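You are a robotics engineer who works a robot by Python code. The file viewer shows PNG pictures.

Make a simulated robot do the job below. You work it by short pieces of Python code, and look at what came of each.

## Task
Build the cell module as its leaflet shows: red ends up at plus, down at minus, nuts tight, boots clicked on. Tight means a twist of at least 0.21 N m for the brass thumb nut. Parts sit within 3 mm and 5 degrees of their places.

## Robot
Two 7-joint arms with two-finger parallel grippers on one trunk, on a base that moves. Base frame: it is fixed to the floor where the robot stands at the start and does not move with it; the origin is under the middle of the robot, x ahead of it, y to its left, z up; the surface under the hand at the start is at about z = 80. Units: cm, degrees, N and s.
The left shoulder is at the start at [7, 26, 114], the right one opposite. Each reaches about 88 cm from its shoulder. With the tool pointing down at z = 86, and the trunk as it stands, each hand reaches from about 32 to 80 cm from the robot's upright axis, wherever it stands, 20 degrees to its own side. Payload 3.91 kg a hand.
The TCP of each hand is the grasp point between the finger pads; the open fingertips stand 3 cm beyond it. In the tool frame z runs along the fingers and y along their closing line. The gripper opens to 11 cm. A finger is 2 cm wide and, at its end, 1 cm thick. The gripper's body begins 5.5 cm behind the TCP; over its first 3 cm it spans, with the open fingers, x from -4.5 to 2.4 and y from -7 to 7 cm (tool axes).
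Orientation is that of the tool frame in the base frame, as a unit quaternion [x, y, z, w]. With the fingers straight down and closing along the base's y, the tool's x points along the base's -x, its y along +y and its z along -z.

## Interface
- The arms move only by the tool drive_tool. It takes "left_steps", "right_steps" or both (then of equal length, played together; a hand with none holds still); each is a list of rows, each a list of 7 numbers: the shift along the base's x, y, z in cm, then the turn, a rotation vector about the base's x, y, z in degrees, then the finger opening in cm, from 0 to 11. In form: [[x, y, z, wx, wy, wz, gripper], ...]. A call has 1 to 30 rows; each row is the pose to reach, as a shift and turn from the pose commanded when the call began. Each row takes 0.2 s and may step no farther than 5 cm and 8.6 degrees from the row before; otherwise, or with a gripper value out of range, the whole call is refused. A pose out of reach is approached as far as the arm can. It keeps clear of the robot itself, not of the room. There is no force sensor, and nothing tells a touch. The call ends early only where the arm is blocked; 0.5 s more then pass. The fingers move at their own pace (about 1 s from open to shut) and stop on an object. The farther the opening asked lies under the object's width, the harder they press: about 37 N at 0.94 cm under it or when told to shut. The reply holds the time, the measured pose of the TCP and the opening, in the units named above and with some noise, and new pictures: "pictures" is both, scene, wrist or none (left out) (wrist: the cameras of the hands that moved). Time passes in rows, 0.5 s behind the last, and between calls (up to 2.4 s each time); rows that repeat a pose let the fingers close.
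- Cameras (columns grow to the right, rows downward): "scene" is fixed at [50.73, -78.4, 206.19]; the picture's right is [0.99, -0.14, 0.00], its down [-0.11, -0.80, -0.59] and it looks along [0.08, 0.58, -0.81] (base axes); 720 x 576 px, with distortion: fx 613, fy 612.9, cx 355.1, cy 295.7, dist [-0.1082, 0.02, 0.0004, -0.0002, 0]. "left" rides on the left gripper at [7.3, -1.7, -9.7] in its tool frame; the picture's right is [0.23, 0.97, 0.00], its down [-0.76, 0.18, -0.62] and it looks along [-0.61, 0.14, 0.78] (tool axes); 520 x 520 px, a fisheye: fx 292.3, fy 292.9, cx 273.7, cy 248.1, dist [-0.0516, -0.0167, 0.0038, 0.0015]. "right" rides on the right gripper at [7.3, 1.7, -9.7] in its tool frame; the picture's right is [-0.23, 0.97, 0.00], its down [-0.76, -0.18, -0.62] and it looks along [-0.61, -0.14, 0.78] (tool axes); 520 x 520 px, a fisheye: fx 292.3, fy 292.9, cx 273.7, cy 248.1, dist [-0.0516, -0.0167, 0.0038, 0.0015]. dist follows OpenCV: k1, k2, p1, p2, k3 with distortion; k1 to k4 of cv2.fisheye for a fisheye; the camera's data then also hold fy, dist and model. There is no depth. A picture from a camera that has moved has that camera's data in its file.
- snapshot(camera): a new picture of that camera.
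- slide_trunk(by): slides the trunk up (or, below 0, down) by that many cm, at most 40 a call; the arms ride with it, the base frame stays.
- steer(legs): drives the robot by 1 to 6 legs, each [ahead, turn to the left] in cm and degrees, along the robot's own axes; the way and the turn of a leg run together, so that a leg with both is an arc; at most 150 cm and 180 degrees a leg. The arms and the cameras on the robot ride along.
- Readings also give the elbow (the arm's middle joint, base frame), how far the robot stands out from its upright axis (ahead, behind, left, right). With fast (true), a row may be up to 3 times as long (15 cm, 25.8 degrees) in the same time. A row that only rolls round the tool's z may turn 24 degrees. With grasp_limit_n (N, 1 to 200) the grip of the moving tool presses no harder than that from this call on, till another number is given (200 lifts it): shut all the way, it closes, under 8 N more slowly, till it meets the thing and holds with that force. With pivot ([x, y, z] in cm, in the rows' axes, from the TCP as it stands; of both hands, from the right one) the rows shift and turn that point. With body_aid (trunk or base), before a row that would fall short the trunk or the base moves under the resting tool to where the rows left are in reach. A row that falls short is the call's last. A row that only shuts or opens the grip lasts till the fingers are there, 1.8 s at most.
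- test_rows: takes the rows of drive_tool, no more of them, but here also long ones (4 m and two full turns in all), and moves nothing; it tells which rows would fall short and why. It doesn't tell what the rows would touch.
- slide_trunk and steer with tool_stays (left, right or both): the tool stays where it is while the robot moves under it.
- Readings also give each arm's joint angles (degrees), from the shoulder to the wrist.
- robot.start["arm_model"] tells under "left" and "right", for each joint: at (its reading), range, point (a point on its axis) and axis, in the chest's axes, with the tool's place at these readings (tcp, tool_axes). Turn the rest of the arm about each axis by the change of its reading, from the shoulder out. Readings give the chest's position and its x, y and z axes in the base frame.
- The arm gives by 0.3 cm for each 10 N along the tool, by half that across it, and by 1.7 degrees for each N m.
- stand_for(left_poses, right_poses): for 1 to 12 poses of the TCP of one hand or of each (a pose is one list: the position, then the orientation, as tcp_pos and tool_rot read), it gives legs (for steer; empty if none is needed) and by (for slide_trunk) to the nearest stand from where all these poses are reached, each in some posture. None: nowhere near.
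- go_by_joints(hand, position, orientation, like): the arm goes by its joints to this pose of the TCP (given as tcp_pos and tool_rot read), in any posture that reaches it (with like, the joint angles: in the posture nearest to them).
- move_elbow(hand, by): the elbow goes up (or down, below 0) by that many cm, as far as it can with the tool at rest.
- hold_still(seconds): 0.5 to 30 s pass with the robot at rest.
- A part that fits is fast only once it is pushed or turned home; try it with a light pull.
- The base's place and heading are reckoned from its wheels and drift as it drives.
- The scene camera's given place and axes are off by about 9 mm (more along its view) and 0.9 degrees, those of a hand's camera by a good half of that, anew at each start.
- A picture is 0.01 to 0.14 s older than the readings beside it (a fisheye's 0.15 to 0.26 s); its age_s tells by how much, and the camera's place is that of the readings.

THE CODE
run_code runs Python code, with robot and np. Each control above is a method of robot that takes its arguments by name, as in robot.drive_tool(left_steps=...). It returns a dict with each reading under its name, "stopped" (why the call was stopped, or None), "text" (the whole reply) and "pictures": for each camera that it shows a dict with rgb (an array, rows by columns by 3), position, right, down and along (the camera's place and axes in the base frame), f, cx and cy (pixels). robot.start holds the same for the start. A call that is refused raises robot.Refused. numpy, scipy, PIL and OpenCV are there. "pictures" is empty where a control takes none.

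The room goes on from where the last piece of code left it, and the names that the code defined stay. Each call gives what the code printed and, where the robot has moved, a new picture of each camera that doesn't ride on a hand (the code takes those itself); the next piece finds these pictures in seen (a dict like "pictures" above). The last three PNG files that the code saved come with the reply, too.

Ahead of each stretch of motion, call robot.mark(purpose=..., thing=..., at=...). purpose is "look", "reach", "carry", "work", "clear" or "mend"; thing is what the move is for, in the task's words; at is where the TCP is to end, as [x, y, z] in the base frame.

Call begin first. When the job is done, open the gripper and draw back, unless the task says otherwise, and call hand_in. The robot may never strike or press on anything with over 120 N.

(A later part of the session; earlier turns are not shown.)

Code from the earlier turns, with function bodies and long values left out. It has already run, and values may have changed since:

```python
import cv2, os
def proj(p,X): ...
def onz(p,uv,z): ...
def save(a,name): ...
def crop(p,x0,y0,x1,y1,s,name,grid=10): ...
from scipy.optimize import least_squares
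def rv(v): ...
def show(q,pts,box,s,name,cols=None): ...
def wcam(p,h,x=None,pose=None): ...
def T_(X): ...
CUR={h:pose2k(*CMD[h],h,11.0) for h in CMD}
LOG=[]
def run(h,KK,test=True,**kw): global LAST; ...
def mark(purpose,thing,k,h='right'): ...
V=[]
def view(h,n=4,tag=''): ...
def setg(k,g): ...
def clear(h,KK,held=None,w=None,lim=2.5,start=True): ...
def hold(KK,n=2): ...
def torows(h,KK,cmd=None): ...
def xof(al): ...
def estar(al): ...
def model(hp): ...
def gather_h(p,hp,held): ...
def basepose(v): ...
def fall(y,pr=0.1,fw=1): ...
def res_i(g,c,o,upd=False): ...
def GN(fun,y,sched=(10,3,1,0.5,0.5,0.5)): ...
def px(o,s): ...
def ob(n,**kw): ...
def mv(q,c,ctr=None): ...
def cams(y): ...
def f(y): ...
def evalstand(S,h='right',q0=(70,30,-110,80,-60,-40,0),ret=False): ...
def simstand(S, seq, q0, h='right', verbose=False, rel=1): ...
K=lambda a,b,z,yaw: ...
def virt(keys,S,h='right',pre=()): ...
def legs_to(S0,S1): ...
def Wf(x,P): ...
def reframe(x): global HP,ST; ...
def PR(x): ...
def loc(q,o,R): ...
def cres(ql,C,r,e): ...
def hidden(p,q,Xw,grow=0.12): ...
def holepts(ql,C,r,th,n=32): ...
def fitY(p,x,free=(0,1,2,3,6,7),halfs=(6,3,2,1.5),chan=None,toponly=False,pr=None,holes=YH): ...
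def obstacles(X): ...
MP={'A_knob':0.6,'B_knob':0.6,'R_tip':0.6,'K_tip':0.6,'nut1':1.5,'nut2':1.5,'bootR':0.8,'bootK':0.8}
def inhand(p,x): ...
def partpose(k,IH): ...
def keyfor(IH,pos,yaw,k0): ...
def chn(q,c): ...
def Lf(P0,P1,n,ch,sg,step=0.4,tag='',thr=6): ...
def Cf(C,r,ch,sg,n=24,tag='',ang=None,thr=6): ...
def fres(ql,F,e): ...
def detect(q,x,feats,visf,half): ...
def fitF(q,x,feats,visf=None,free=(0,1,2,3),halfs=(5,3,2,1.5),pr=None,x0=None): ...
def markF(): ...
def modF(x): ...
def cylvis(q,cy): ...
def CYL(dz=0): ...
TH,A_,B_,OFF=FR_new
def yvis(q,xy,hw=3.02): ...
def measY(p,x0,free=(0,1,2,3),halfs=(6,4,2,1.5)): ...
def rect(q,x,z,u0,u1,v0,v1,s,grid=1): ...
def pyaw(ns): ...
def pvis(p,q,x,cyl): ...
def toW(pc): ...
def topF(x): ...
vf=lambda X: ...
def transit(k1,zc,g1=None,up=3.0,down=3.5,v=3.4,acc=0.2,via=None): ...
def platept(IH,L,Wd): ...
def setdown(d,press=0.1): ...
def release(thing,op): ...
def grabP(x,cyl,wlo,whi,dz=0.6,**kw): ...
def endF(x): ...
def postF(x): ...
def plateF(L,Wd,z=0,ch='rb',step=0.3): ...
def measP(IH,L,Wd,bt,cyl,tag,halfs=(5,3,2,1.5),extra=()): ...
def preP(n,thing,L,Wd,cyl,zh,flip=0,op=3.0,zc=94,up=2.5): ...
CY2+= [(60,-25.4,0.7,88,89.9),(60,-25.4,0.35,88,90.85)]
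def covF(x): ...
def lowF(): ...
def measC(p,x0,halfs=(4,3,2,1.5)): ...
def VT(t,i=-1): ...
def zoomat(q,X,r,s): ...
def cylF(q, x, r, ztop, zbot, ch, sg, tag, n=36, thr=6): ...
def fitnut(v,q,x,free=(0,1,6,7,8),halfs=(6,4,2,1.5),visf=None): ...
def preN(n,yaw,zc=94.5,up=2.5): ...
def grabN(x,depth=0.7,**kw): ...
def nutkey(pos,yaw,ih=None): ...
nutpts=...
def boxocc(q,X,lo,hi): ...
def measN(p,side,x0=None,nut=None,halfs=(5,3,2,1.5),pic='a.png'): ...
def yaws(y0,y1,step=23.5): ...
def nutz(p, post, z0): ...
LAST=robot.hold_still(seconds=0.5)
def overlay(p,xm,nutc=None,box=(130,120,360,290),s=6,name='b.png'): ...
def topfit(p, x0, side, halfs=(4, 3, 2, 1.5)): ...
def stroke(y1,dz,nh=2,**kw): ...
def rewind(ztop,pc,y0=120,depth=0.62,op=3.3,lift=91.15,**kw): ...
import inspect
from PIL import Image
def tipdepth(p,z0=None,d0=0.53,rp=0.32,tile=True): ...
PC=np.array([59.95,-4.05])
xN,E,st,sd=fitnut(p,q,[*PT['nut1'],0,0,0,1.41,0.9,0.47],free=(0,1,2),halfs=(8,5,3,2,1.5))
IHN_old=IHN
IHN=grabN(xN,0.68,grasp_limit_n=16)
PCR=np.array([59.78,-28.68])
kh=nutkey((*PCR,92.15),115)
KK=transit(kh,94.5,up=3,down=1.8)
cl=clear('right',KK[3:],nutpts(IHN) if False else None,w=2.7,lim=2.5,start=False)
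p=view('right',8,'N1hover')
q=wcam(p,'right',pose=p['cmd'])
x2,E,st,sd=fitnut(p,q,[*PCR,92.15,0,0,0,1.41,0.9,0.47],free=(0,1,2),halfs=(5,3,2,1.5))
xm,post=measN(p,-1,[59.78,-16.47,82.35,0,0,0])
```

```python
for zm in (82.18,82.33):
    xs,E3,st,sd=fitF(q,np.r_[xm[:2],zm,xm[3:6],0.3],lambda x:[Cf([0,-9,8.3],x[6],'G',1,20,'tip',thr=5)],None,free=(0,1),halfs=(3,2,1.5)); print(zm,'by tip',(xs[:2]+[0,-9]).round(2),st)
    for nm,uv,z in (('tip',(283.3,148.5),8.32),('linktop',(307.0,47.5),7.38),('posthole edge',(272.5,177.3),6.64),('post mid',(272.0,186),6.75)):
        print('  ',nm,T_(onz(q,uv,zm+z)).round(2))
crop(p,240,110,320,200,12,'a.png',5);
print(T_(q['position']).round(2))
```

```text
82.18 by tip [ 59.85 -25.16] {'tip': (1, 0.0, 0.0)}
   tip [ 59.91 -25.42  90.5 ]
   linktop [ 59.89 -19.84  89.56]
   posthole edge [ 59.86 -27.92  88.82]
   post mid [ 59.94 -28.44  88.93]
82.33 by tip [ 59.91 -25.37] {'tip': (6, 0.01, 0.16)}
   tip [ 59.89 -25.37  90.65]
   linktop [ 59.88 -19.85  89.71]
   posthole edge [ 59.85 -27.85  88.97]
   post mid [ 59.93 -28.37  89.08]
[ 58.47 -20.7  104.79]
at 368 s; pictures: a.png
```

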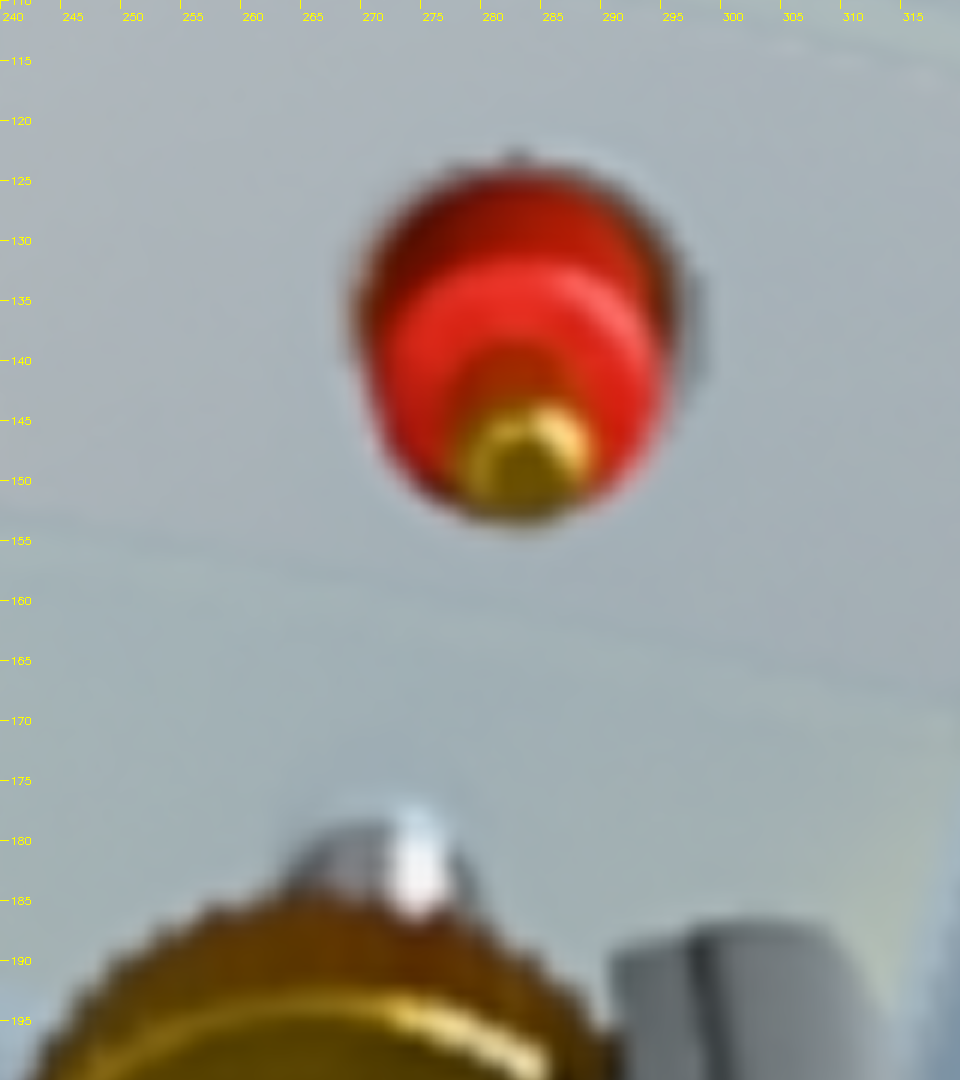

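```python
IHN=(np.array([-0.04,-0.01,2.46]),IHN[1]); PCR=np.array([59.90,-28.47])
k0=CUR['right'].copy(); k1=nutkey((*PCR,90.85),115); D=k1-k0; Dz=np.zeros(8); Dz[2]=D[2]; D[2]=0
KK=np.array([k0+D*s+Dz*t for s,t in ((0.7,0.1),(1,0.3),(1,0.55),(1,0.8),(1,1),(1,1),(1,1))]); print(k1.round(2)); run('right',KK)
p=view('right',8,'N1on'); q=wcam(p,'right',pose=p['cmd'])
xm,post=measN(p,-1,[59.88,-16.24,82.25,0,0,0]); x_,b=tipdepth(p,90.85,0.8); save(b,'b.png')
```

```text
[  59.89  -28.43   90.31  115.      0.   -180.      0.      0.  ]
t=369.1 n=7 err [-0.19 -0.39  0.  ] [-0.24 -0.08 -0.29] grip 2.71 q [  -7.   91. -112.   79.   30.   11. -149.] trunk 141.1 
 module [ 59.83 -16.17  82.26   0.09] {'mark': (31, 0.18, 0.56), 'front': (27, -0.07, 0.09), 'right': (2, -0.03, 0.04)} [0.018 0.026 0.074 0.1  ]
 post by model [ 59.85 -28.37] by foot [ 59.85 -28.37] {}
N1on [ 59.9  -28.51  90.85] {'top': (9, -0.09, 0.11), 'bot': (11, -0.14, 0.14), 'hole': (18, -0.26, 0.5)} depth 0.689 {'tip': (8, 0.12, 0.46)}
at 369 s; pictures: scene, a.png, b.png
```

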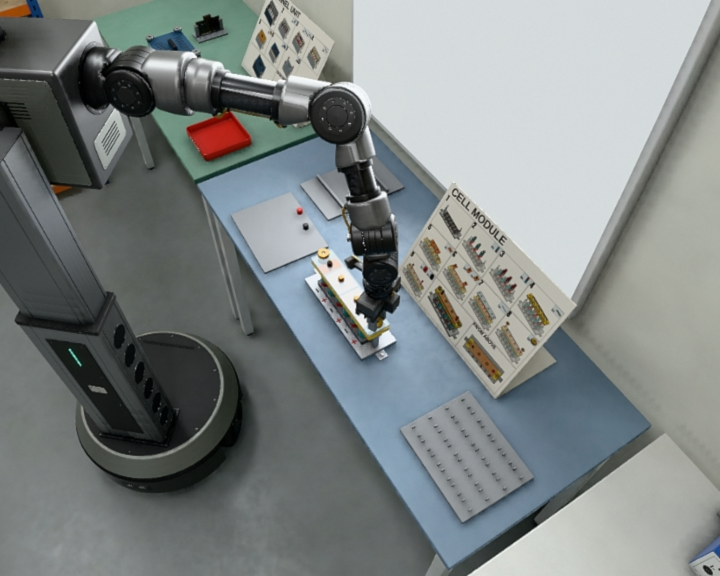

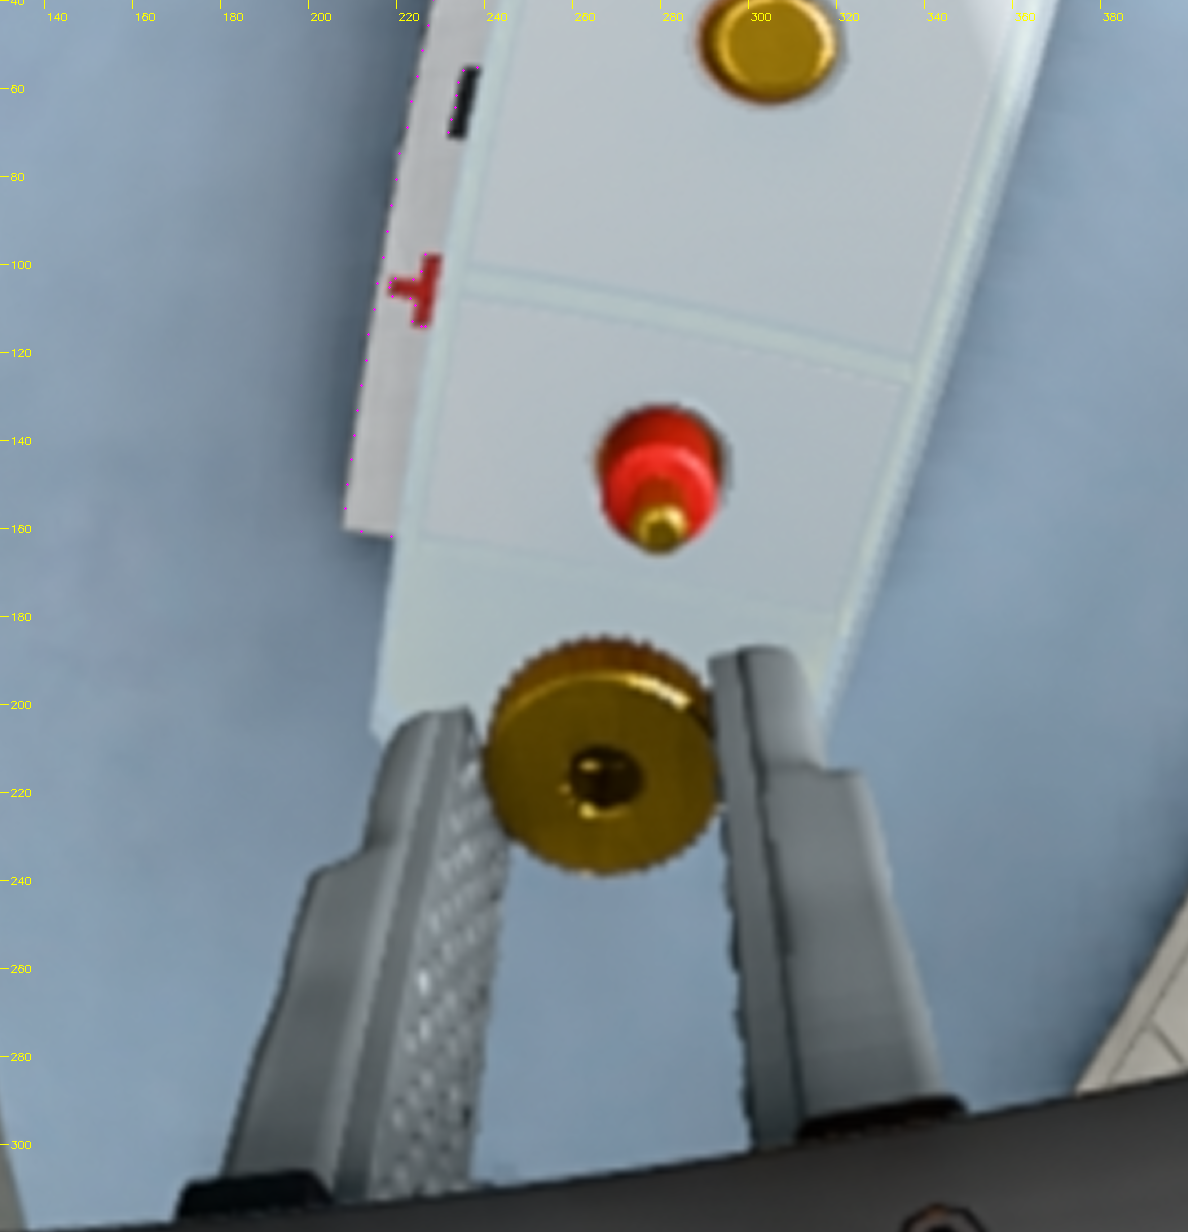

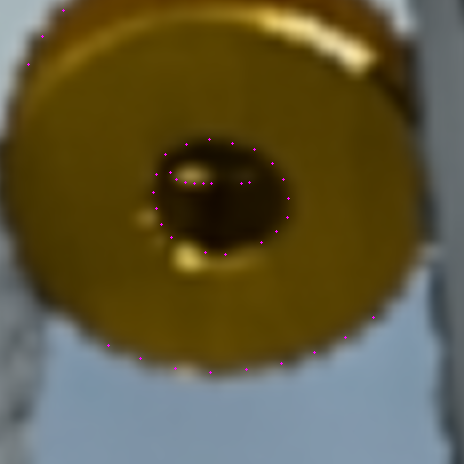

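```python
PCR=np.array([59.88,-28.43]); ys=yaws(115,-190); k0=CUR['right'].copy()
zs=90.85-np.minimum(np.arange(1,len(ys)+1)*0.07,0.28)-0.1*(115-ys)/305
KK=hold(np.array([nutkey((*PCR,z),y) for z,y in zip(zs,ys)]),3); print(KK[:,:4].round(2))
mark('work','brass thumb nut',KK[-1]); run('right',KK)
p=view('right',8,'n1a'); x_,b=tipdepth(p,90.55,0.68); save(b,'a.png')
Image.fromarray(np.clip(p['rgb'],0,255).astype(np.uint8)).resize((1040,1040),Image.LANCZOS).save('b.png')
```

```text
[[  59.88  -28.39   90.24  102.19]
 [  59.9   -28.39   90.16   78.91]
 [  59.91  -28.4    90.08   55.63]
 [  59.92  -28.42   90.     32.35]
 [  59.92  -28.43   90.      9.06]
 [  59.92  -28.45   89.99  -14.22]
 [  59.91  -28.46   89.98  -37.5 ]
 [  59.89  -28.47   89.97  -60.78]
 [  59.87  -28.47   89.96  -84.06]
 [  59.86  -28.47   89.96 -107.35]
 [  59.85  -28.45   89.95 -130.63]
 [  59.84  -28.44   89.94 -153.91]
 [  59.84  -28.42   89.93 -177.19]
 [  59.84  -28.41   89.93 -190.  ]
 [  59.84  -28.41   89.93 -190.  ]
 [  59.84  -28.41   89.93 -190.  ]
 [  59.84  -28.41   89.93 -190.  ]]
t=372.6 n=17 err [-0.14 -0.51  0.18] [-0.11 -0.33 -0.63] grip 2.71 q [ -12.   91. -108.   78.   30.   10.  157.] trunk 141.1 
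n1a [ 59.87 -28.42  90.55] {'top': (10, -0.33, 0.33), 'bot': (11, -0.28, 0.28), 'hole': (20, -0.21, 0.21)} depth 0.684 {'tip': (15, 0.06, 0.09)}
at 373 s; pictures: scene, a.png, b.png
```

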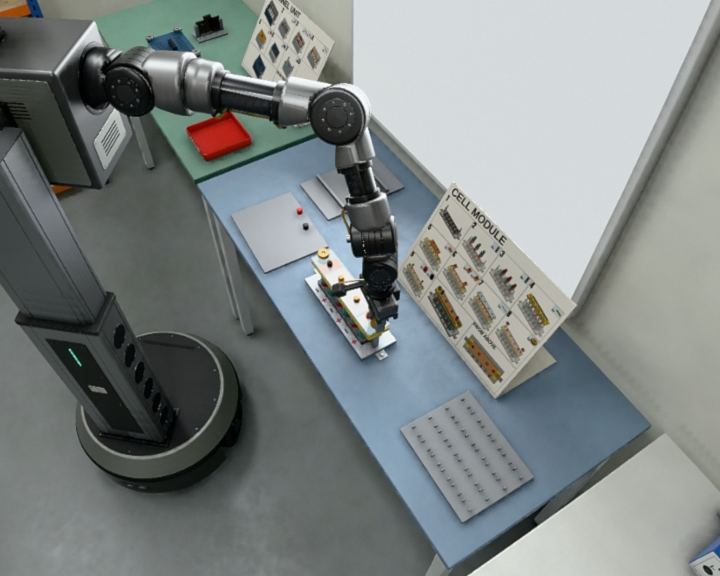

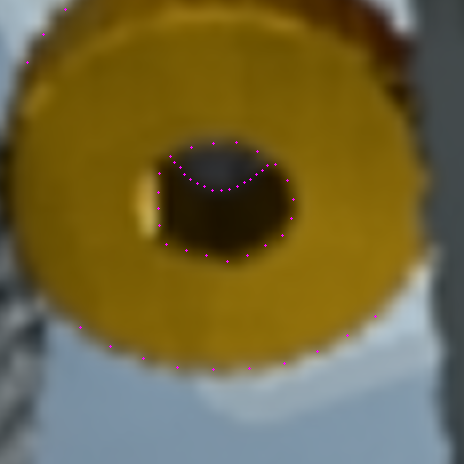

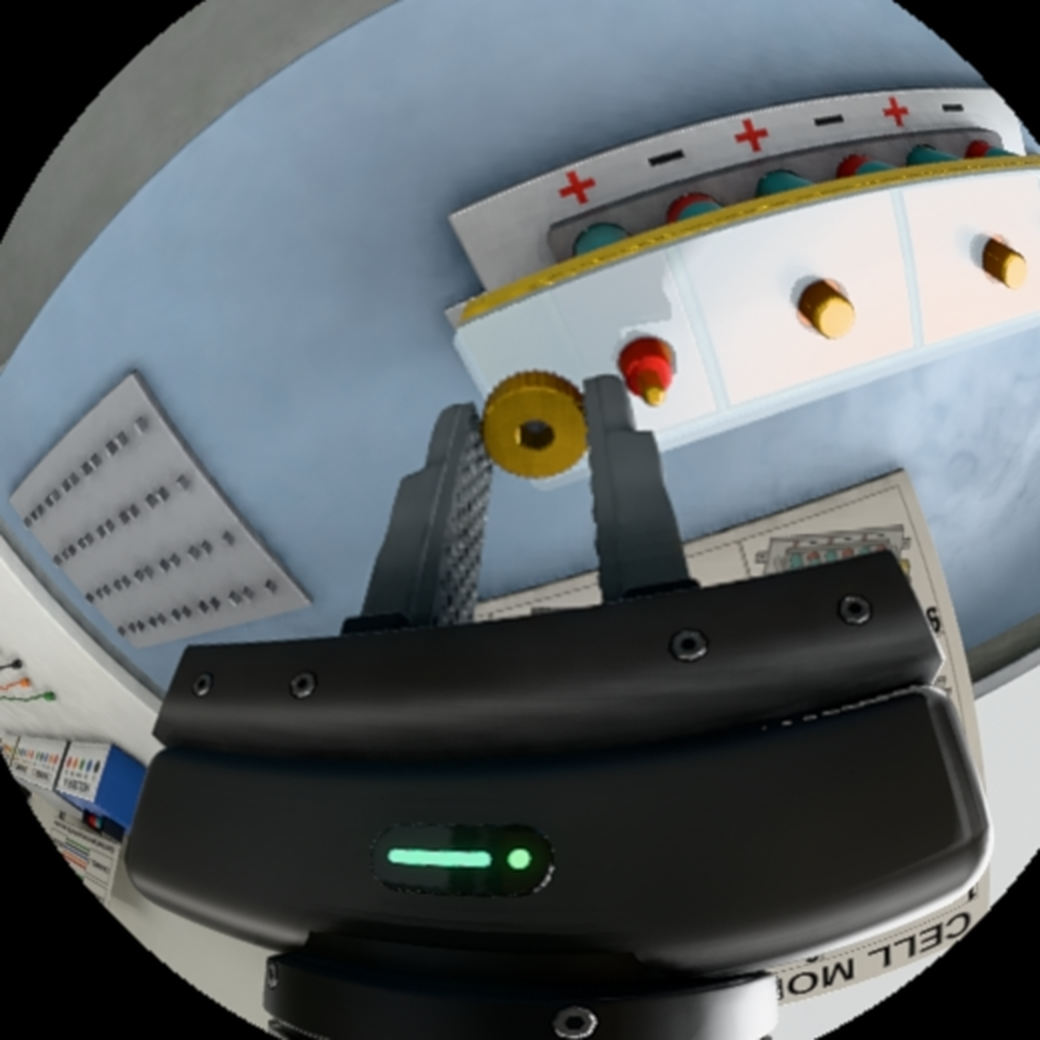

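```python
PCR=np.array([59.86,-28.45]); dep=0.684
mark('work','brass thumb nut',[*PCR,89.7,-190,0,-180,0])
for y0 in (93,125,125):
    zt=89.91+dep; rewind(max(zt,90.33),PCR,y0=y0)
    stroke(-190,-min(0.08,CUR['right'][2]-89.68),3)
    p=view('right',8,'n1s'); x_,b=tipdepth(p,zt-0.1,dep-0.1); save(b,'a.png')
    if not 0.05<dep-x_[6]<0.17 or abs(p['grip']-2.55)>0.06: dep=x_[6]; break
    dep=x_[6]
```

```text
t=377.5 n=18 err [-0.16 -0.42  0.1 ] [-0.25 -0.03 -0.37] grip 2.63 q [ -23.   91.  -97.   78.   30.   10. -127.] trunk 141.1 
t=381.2 n=16 err [-0.13 -0.28  0.11] [ 0.07 -0.14 -0.4 ] grip 2.55 q [-25.  90. -95.  78.  31.  11. 157.] trunk 141.1 
n1s [ 59.89 -28.46  90.49] {'top': (8, -0.11, 0.11), 'bot': (10, -0.33, 0.33), 'hole': (20, -0.15, 0.2)} depth 0.63 {'tip': (15, 0.0, 0.2)}
t=386.2 n=19 err [-0.31 -0.4   0.32] [-0.35  0.3  -0.21] grip 2.55 q [ -34.   91.  -86.   78.   30.   11. -158.] trunk 141.17 
t=389.9 n=18 err [-0.33 -0.3   0.18] [-0.15  0.29 -0.51] grip 2.55 q [-33.  90. -87.  78.  30.  11. 157.] trunk 141.17 
n1s [ 59.9  -28.41  90.44] {'top': (8, -0.13, 0.13), 'bot': (10, -0.79, 0.79), 'hole': (20, -0.22, 0.33)} depth 0.456 {'tip': (15, -0.07, 0.19)}
at 390 s; pictures: scene, a.png
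```

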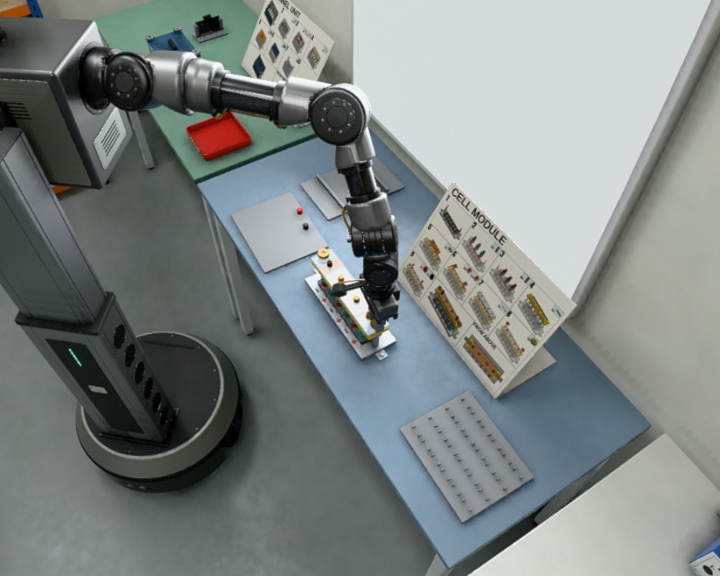

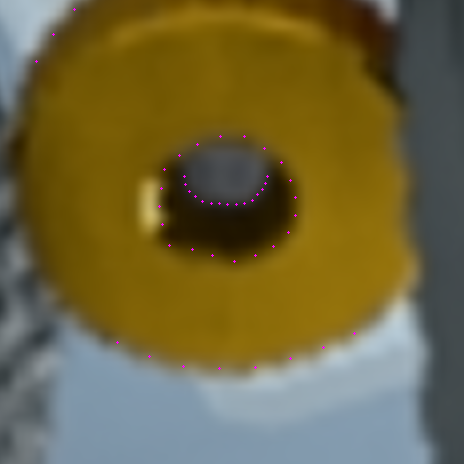

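```python
rewind(90.35,PCR,y0=125); stroke(-190,-0.05,1)
assert abs(LAST['right_grip_width']-2.55)<0.05
rewind(90.3,PCR,y0=125); stroke(-30,-0.02,3)
p=view('right',8,'n1t'); x_,b=tipdepth(p,90.2,0.3); save(b,'a.png')
Image.fromarray(np.clip(p['rgb'],0,255).astype(np.uint8)).resize((1040,1040),Image.LANCZOS).save('b.png')
```

```text
t=394.7 n=19 err [-0.23 -0.41  0.12] [ 0.06  0.25 -0.1 ] grip 2.54 q [ -41.   90.  -79.   78.   31.   11. -158.] trunk 141.06 
t=398.2 n=16 err [-0.19 -0.33  0.13] [-0.07  0.14 -0.51] grip 2.57 q [-39.  90. -80.  78.  30.  11. 157.] trunk 141.06 
t=403.3 n=19 err [-0.2  -0.28  0.2 ] [-0.01  0.16 -0.21] grip 2.56 q [ -46.   90.  -74.   78.   30.   11. -158.] trunk 141.06 
t=405.9 n=11 err [-0.18 -0.33  0.17] [ 0.2  -0.11 -0.61] grip 2.55 q [-45.  90. -76.  77.  31.  11.  -3.] trunk 141.06 
n1t [ 59.82 -28.43  90.2 ] {'top': (8, -0.12, 0.12), 'bot': (10, -0.25, 0.25), 'hole': (16, 0.18, 0.3)} depth 0.282 {'tip': (15, -0.01, 0.1)}
at 406 s; pictures: scene, a.png, b.png
```

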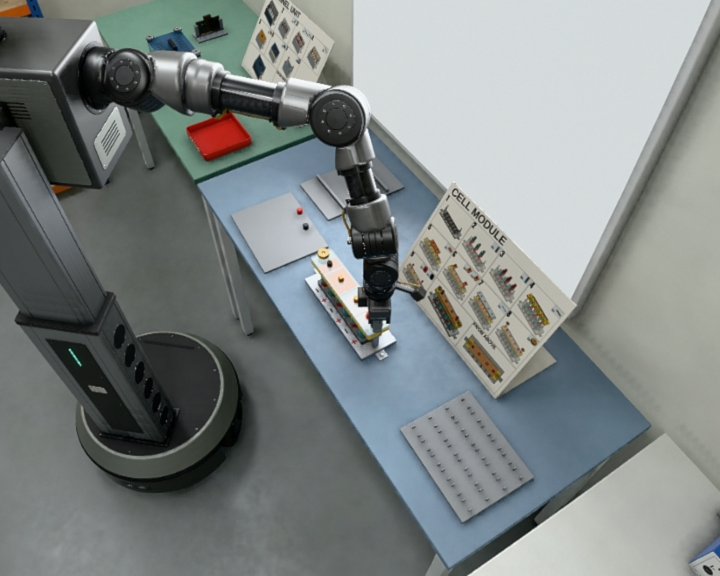

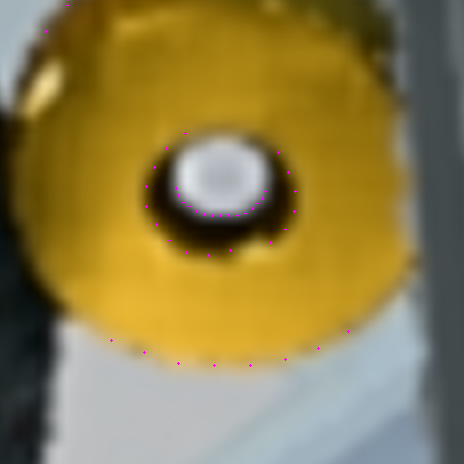

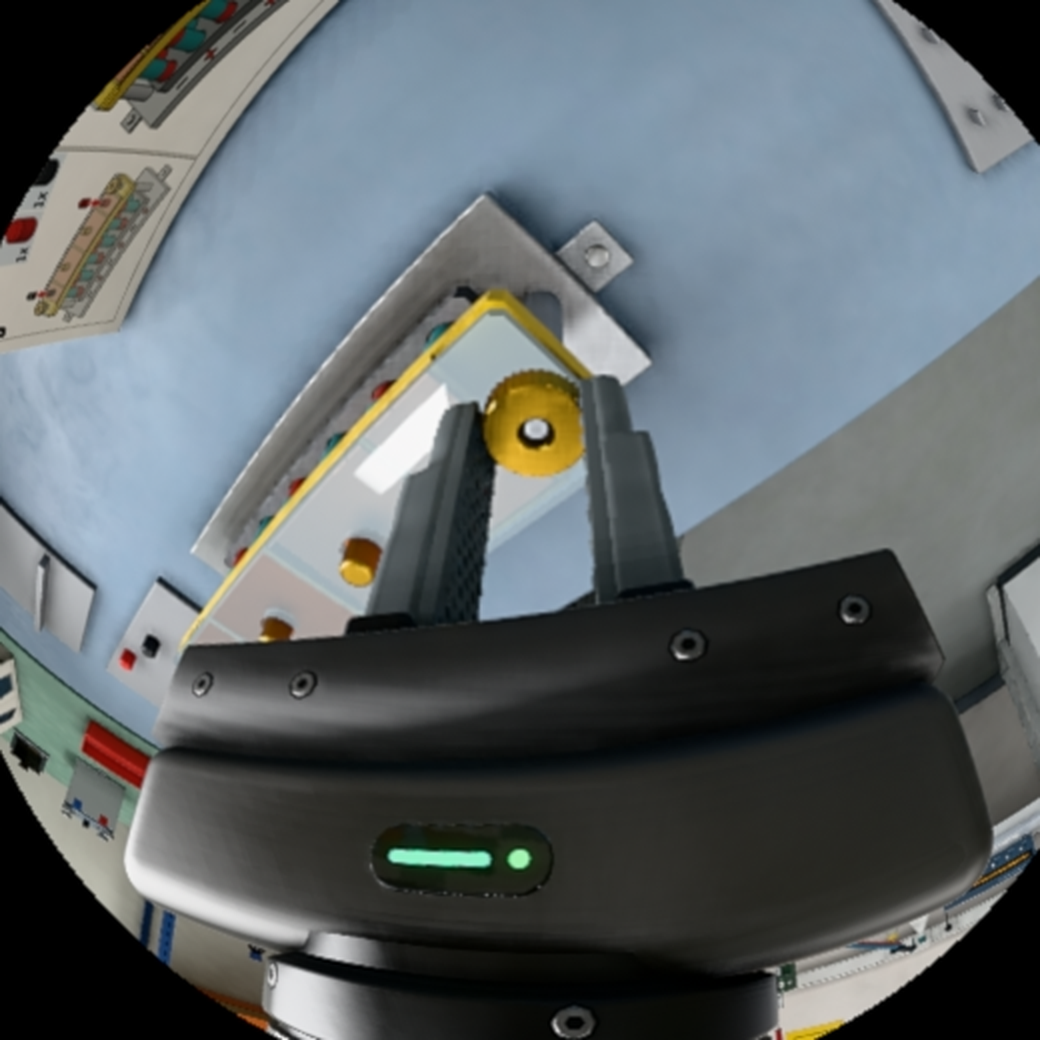

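```python
stroke(-140,-0.01,2)
p=view('right',8,'n1u'); x_,b=tipdepth(p,90.15,0.25); save(b,'a.png')
```

```text
t=407.6 n=8 err [-0.22 -0.39  0.19] [-0.11 -0.01 -0.52] grip 2.55 q [-44.  90. -76.  78.  30.  10. 107.] trunk 141.06 
n1u [ 59.92 -28.4   90.15] {'top': (8, 0.41, 0.41), 'bot': (8, -0.08, 0.1), 'hole': (18, -0.02, 0.21)} depth 0.265 {'tip': (15, -0.02, 0.17)}
at 408 s; pictures: scene, a.png
```

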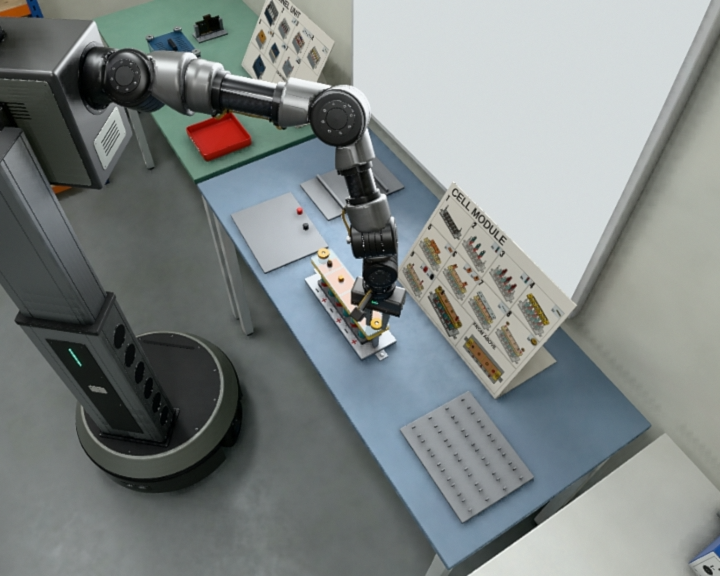

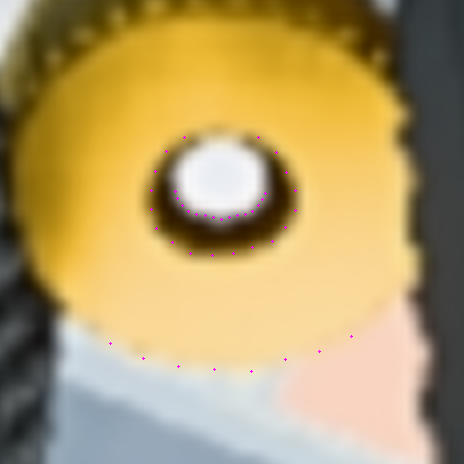

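```python
stroke(-190,-0.01,2)
p=view('right',8,'n1v'); x_,b=tipdepth(p,90.15,0.25); save(b,'a.png')
Image.fromarray(np.clip(p['rgb'],0,255).astype(np.uint8)).resize((1040,1040),Image.LANCZOS).save('b.png')
```

```text
t=409.1 n=6 err [-0.12 -0.3   0.12] [-0.18 -0.18 -0.29] grip 2.67 q [-44.  90. -76.  78.  30.  10. 156.] trunk 141.06 
n1v [ 59.76 -28.42  90.15] {'top': (9, -0.22, 0.22), 'bot': (11, -0.35, 0.35), 'hole': (20, -0.12, 0.33)} depth 0.226 {'tip': (15, -0.04, 0.12)}
at 409 s; pictures: scene, a.png, b.png
```

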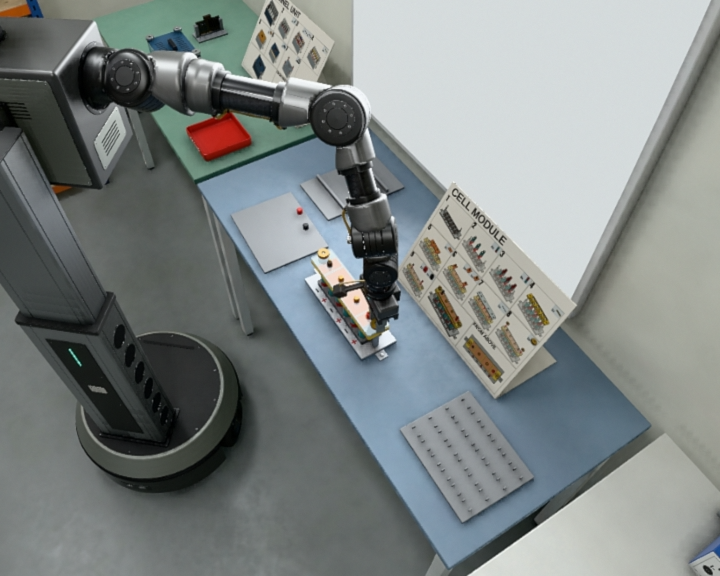

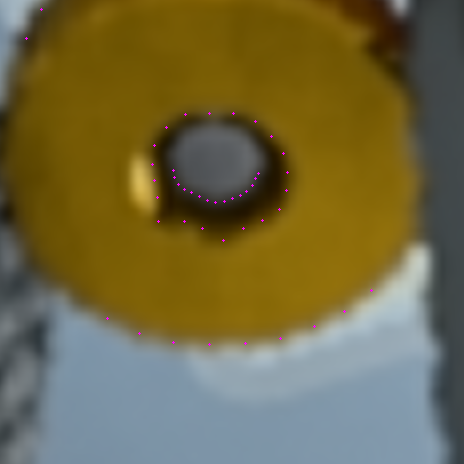

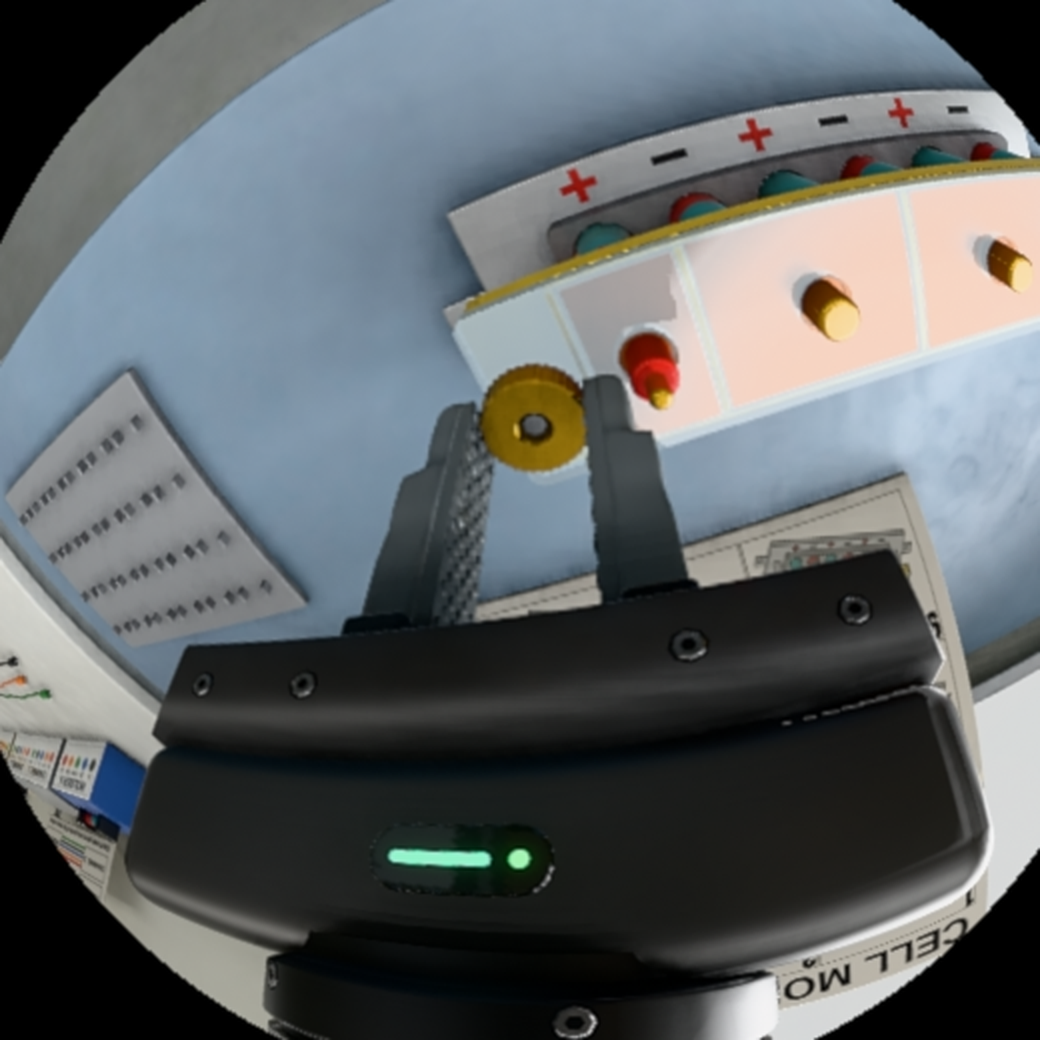

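```python
def relpose(v0,v1,pic=None):
    # hand pose of v1 against v0, from table-level features
    g=lambda v:np.clip(v['rgb'].mean(2),0,255).astype(np.uint8)
    q0=wcam(v0,'right',pose=v0['cmd']); m=np.zeros((520,520),np.uint8); cv2.circle(m,(274,248),255,255,-1); m[268:]=0; m[268:335,:110]=255
    pts=cv2.goodFeaturesToTrack(g(v0),300,0.01,5,mask=m)[:,0]; X=np.array([onz(q0,u,81.0) for u in pts]); Xw=T_(X)
    ok=(Xw[:,0]>45)&(Xw[:,0]<72)&(np.abs(Xw[:,1]+16)<55)&~hidden(v0,q0,X)
    Y=T_(np.array([onz(q0,u,88.0) for u in pts])); ok&=~((np.abs(Y[:,0]-60)<4.2)&(np.abs(Y[:,1]+16.4)<14.5))
    pts,X=pts[ok],X[ok]; t0,R0=v1['cmd']; ini=proj(wcam(v1,'right',pose=v1['cmd']),X).astype(np.float32)
    p1,st,er=cv2.calcOpticalFlowPyrLK(g(v0),g(v1),pts[:,None].astype(np.float32),ini[:,None].copy(),winSize=(11,11),maxLevel=1,flags=cv2.OPTFLOW_USE_INITIAL_FLOW); p1=p1[:,0]
    f=lambda y:(proj(wcam(v1,'right',pose=(t0+y[:3],rv(y[3:])@R0)),X)-p1).ravel()
    s=least_squares(f,np.zeros(6),loss='cauchy',f_scale=0.2); y=s.x; sd=np.sqrt(np.diag(np.linalg.inv(s.jac.T@s.jac)))*0.15
    print(v0['tag'],v1['tag'],len(pts),'shift',np.round([y[:3]@A_,y[:3]@B_,y[2]],2),'turn',np.round([y[3:]@A_,y[3:]@B_,y[5]],2),'sd',sd[5].round(3),'res',np.median(np.abs(f(y))).round(2))
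    if pic: show(q0,[pts],(0,0,520,340),2.5,pic)
    return y
I=[i for i,v in enumerate(V) if v['tag'] in ('n1a','n1s','n1v')]
for i in I[1:]: relpose(V[I[0]],V[i],'a.png')
for l in LOG[-12:]: print(l[1][3],l[2].round(2),l[3].round(2),l[4],l[5])
```

```text
n1a n1s 88 shift [ 0.02  0.02 -0.1 ] turn [0.19 0.27 0.17] sd 0.008 res 0.07
n1a n1s 88 shift [-0.1   0.06  0.03] turn [-0.02  0.52  0.2 ] sd 0.009 res 0.1
n1a n1v 88 shift [0.07 0.01 0.  ] turn [-0.03 -0.1   0.45] sd 0.008 res 0.1
115.0 [-0.19 -0.39  0.  ] [-0.24 -0.08 -0.29] 2.71 [-7.2, 91.0, -112.2, 78.7, 29.7, 10.6, -149.0]
-190.0 [-0.14 -0.51  0.18] [-0.11 -0.33 -0.63] 2.71 [-11.7, 90.6, -108.2, 78.4, 30.5, 10.3, 156.6]
93.0 [-0.16 -0.42  0.1 ] [-0.25 -0.03 -0.37] 2.63 [-22.7, 90.6, -97.1, 78.3, 30.2, 10.5, -126.6]
-190.0 [-0.13 -0.28  0.11] [ 0.07 -0.14 -0.4 ] 2.55 [-25.0, 90.3, -95.2, 77.8, 30.8, 10.8, 156.8]
125.0 [-0.31 -0.4   0.32] [-0.35  0.3  -0.21] 2.55 [-34.0, 90.7, -85.9, 78.4, 30.3, 10.6, -158.5]
-189.99999999999994 [-0.33 -0.3   0.18] [-0.15  0.29 -0.51] 2.55 [-33.3, 90.5, -86.7, 78.1, 30.3, 10.9, 156.8]
125.0 [-0.23 -0.41  0.12] [ 0.06  0.25 -0.1 ] 2.54 [-40.6, 90.2, -79.4, 77.7, 30.6, 10.9, -158.5]
-189.99999999999994 [-0.19 -0.33  0.13] [-0.07  0.14 -0.51] 2.57 [-39.4, 90.2, -80.3, 77.9, 30.1, 10.6, 156.8]
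125.0 [-0.2  -0.28  0.2 ] [-0.01  0.16 -0.21] 2.56 [-45.7, 90.3, -74.3, 77.7, 30.5, 11.0, -158.5]
-30.0 [-0.18 -0.33  0.17] [ 0.2  -0.11 -0.61] 2.55 [-44.8, 90.0, -75.5, 77.4, 31.1, 10.9, -3.0]
-140.0 [-0.22 -0.39  0.19] [-0.11 -0.01 -0.52] 2.55 [-44.2, 90.1, -75.8, 77.8, 30.5, 10.5, 106.7]
-190.0 [-0.12 -0.3   0.12] [-0.18 -0.18 -0.29] 2.67 [-43.9, 90.2, -76.0, 77.8, 30.5, 10.3, 156.5]
at 409 s; pictures: a.png
```

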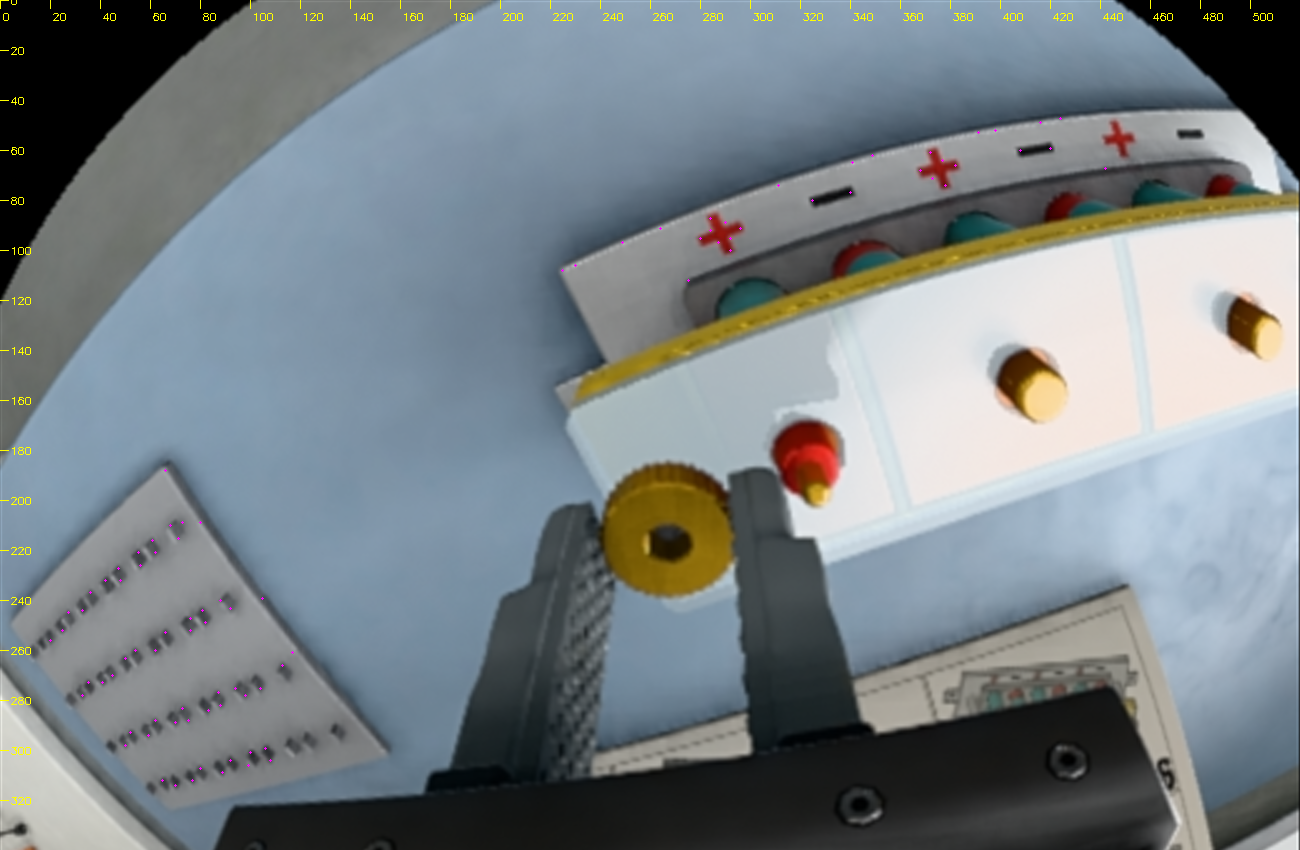

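```python
mark('work','brass thumb nut',[*PCR,89.66,-197,0,-180,0])
k0=CUR['right'].copy(); KK=np.array([np.r_[k0[:3],y,k0[4:]] for y in (-190,-190,-192,-194.5,-197,-197)])
run('right',KK,grasp_limit_n=32); print(LAST['right_joint angles'])
p=view('right',8,'n1w'); x_,b=tipdepth(p,90.15,0.25); save(b,'a.png'); relpose(V[I[1]],p);
```

```text
t=410.4 n=6 err [-0.12 -0.31  0.11] [-0.26 -0.02  0.26] grip 2.66 q [-44.  90. -76.  78.  30.  11. 163.] trunk 141.06 
[-43.7, 90.2, -76.0, 77.7, 30.1, 10.6, 163.0]
n1w [ 59.76 -28.4   90.15] {'top': (9, -0.03, 0.13), 'bot': (11, -0.4, 0.4), 'hole': (20, -0.36, 0.45)} depth 0.214 {'tip': (15, 0.01, 0.2)}
n1s n1w 85 shift [ 0.08 -0.03  0.1 ] turn [-0.25 -0.06  2.56] sd 0.013 res 0.26
at 410 s; pictures: scene, a.png
```

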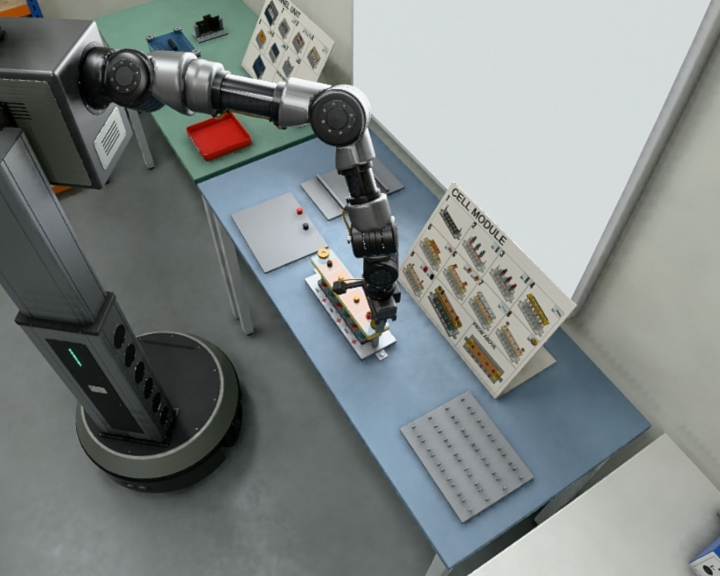

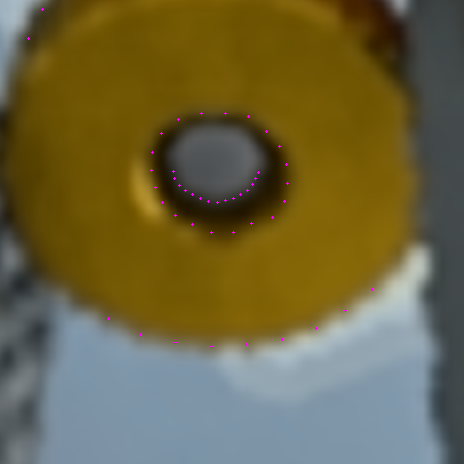

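```python
print(robot.start['arm_model']['right'] if not isinstance(robot.start['arm_model']['right'],dict) else {k:(v if k!='joints' else [j['range'] for j in v]) for k,v in robot.start['arm_model']['right'].items()})
print([l for l in LAST['text'].split('\n') if 'allow' in l])
for y in (-198,-200,-203,-206,-210):
    print(y,robot.test_rows(right_steps=torows('right',np.array([np.r_[CUR['right'][:3],y,CUR['right'][4:]]])))['text'][:120])
LAST=robot.hold_still(seconds=0.5); print(LAST['right_joint angles'],LAST['right_grip_width'])
p=view('right',8,'n1x'); relpose(V[I[1]],p); relpose(V[-2],p);
```

```text
{'at': [137.06, 13.08, -131.42, 70.46, -83.65, 51.37, 132.85], 'range': [[-66.0, 170.0], [-23.0, 147.0], [-147.0, 147.0], [2.0, 144.0], [-84.0, 84.0], [-115.0, 115.0], [-172.0, 172.0]], 'point': [[6.98, -18.78, 0.01], [6.98, -26.02, 0.01], [14.51, -28.59, 8.1], [33.94, -32.32, 25.98], [53.53, -19.52, 26.81], [57.65, -23.96, 21.97], [57.65, -23.96, 16.47]], 'axis': [[0.0, -1.0, 0.0], [0.7322, 0.0, -0.681], [0.6634, -0.2264, 0.7132], [-0.4471, 0.6444, 0.6204], [0.4245, -0.4577, 0.7813], [0.7331, 0.6801, 0.0002], [0.0002, 0.0001, -1.0]], 'slides': [False, False, False, False, False, False, False], 'tcp': [57.65, -23.96, 2.97], 'tool_axes': [[-1.0, 0.0, -0.0002], [0.0, 1.0, 0.0001], [0.0002, 0.0001, -1.0]]}
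["right joints allow a turn about the tool's z of: [0.0, -330.0]"]
-198 every row is in reach
-200 every row is in reach
-203 every row is in reach
-206 every row is in reach
-210 right hand would fall short: row 1 (row 1: joint 7 at its end (1 is at the shoulder); short by 0.0 cm and 4.0 degrees; a
[-43.8, 90.2, -76.0, 77.7, 30.1, 10.6, 163.2] 2.66
n1s n1x 85 shift [ 0.07 -0.04  0.13] turn [-0.22  0.04  0.63] sd 0.012 res 0.24
n1w n1x 91 shift [-0.04 -0.    0.01] turn [-0.01 -0.13 -1.95] sd 0.009 res 0.12
at 411 s; pictures: scene
```

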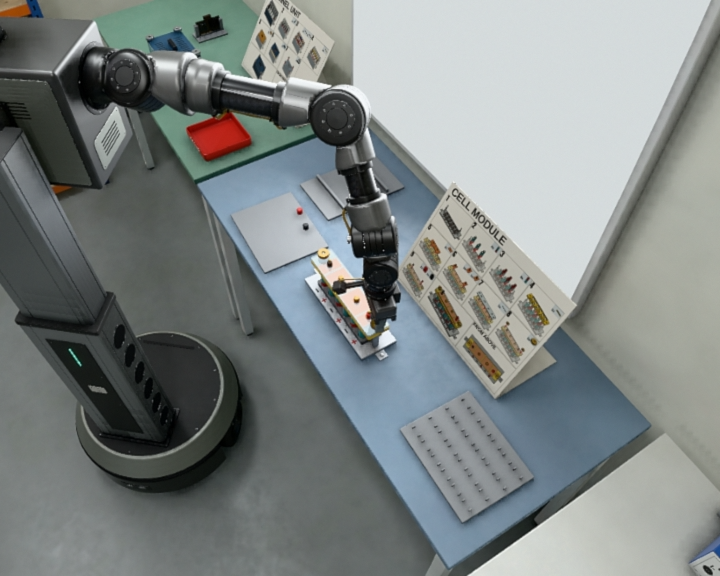

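```python
k0=CUR['right'].copy(); KK=np.array([np.r_[k0[:3],y,k0[4:]] for y in (-199,-201,-201,-201,-201)])
run('right',KK); print(LAST['right_joint angles'])
p=view('right',8,'n1y'); x_,b=tipdepth(p,90.15,0.25); save(b,'a.png'); relpose(V[I[1]],p); relpose(V[-2],p);
```

```text
t=412.0 n=5 err [-0.27 -0.35  0.23] [-0.41 -0.07  0.24] grip 2.67 q [-44.  90. -76.  78.  30.  10. 167.] trunk 141.06 
[-43.7, 90.2, -76.0, 78.0, 30.1, 10.3, 166.9]
n1y [ 59.85 -28.43  90.15] {'top': (9, -0.11, 0.13), 'bot': (11, -0.69, 0.69), 'hole': (20, -0.38, 0.39)} depth 0.198 {'tip': (15, 0.03, 0.13)}
n1s n1y 85 shift [-0.06 -0.04  0.18] turn [-0.23 -0.22  0.81] sd 0.014 res 0.37
n1x n1y 88 shift [-0.07  0.02 -0.  ] turn [-0.12  0.01  0.16] sd 0.011 res 0.2
at 412 s; pictures: scene, a.png
```

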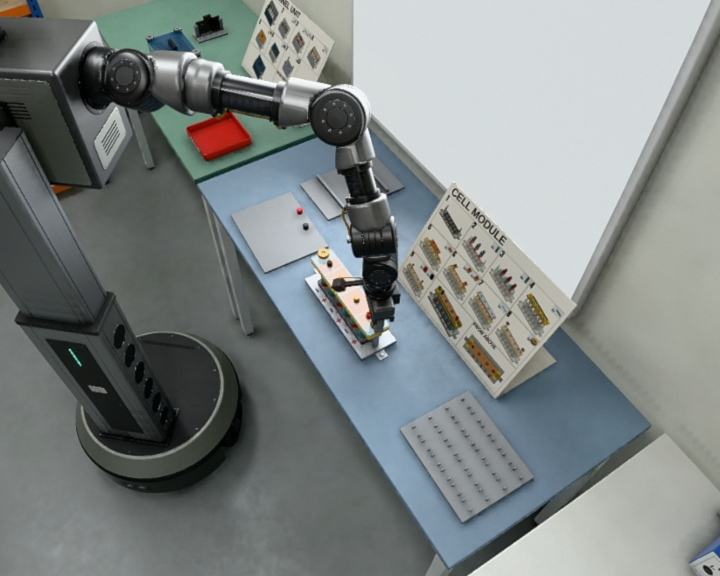

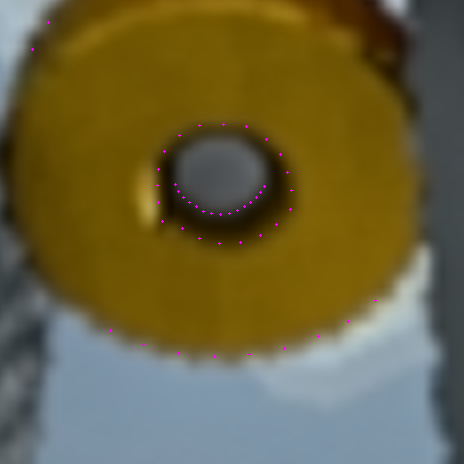

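```python
CY2.append((60,-28.6,1.45,89,90.45))
k0=setg(CUR['right'],3.08); mark('clear','brass thumb nut',k0+[0,0,2,0,0,0,0,0]); run('right',k0[None],test=False)
kg=np.array([*PC,91.2,-97,0,-180,3.6,0]); KK=transit(kg,93.0,g1=3.08,up=1.8,down=1.0); print(KK.round(1)); print(clear('right',KK[2:],w=3.6,lim=2.5,start=False)); print(robot.test_rows(right_steps=torows('right',KK))['text'][:200])
```

```text
t=413.1 n=1 err [-0.26 -0.41  0.02] [-0.41 -0.07 -0.33] grip 3.07 q [-44.  90. -76.  78.  30.  10. 167.] trunk 141.12 
[[  59.9  -28.4   90.5 -201.     0.  -180.     3.1    0. ]
 [  59.9  -28.2   92.1 -199.8    0.  -180.     3.1    0. ]
 [  59.9  -26.7   92.7 -193.6    0.  -180.     3.1    0. ]
 [  59.9  -24.9   93.  -185.7    0.  -180.     3.2    0. ]
 [  59.9  -23.    93.  -177.8    0.  -180.     3.2    0. ]
 [  59.9  -21.1   93.  -169.8    0.  -180.     3.2    0. ]
 [  59.9  -19.3   93.  -161.9    0.  -180.     3.3    0. ]
 [  59.9  -17.4   93.  -153.9    0.  -180.     3.3    0. ]
 [  59.9  -15.5   93.  -146.     0.  -180.     3.4    0. ]
 [  59.9  -13.7   93.  -138.1    0.  -180.     3.4    0. ]
 [  59.9  -11.8   93.  -130.1    0.  -180.     3.4    0. ]
 [  59.9  -10.    93.  -122.2    0.  -180.     3.5    0. ]
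 [  59.9   -8.1   93.  -114.2    0.  -180.     3.5    0. ]
 [  59.9   -6.4   92.9 -107.1    0.  -180.     3.5    0. ]
 [  59.9   -5.1   92.8 -101.5    0.  -180.     3.6    0. ]
 [  59.9   -4.2   92.4  -97.6    0.  -180.     3.6    0. ]
 [  60.    -4.    91.5  -97.     0.  -180.     3.6    0. ]
 [  60.    -4.    91.2  -97.     0.  -180.     3.6    0. ]
 [  60.    -4.    91.2  -97.     0.  -180.     3.6    0. ]
 [  60.    -4.    91.2  -97.     0.  -180.     3.6    0. ]]
{('finger', 'knobs'): (0.8, 15.0), ('finger', 'post'): (1.78, 17.0), ('finger', 'yellow'): (2.1, 15.0)}
every row is in reach
at 413 s; pictures: scene
```

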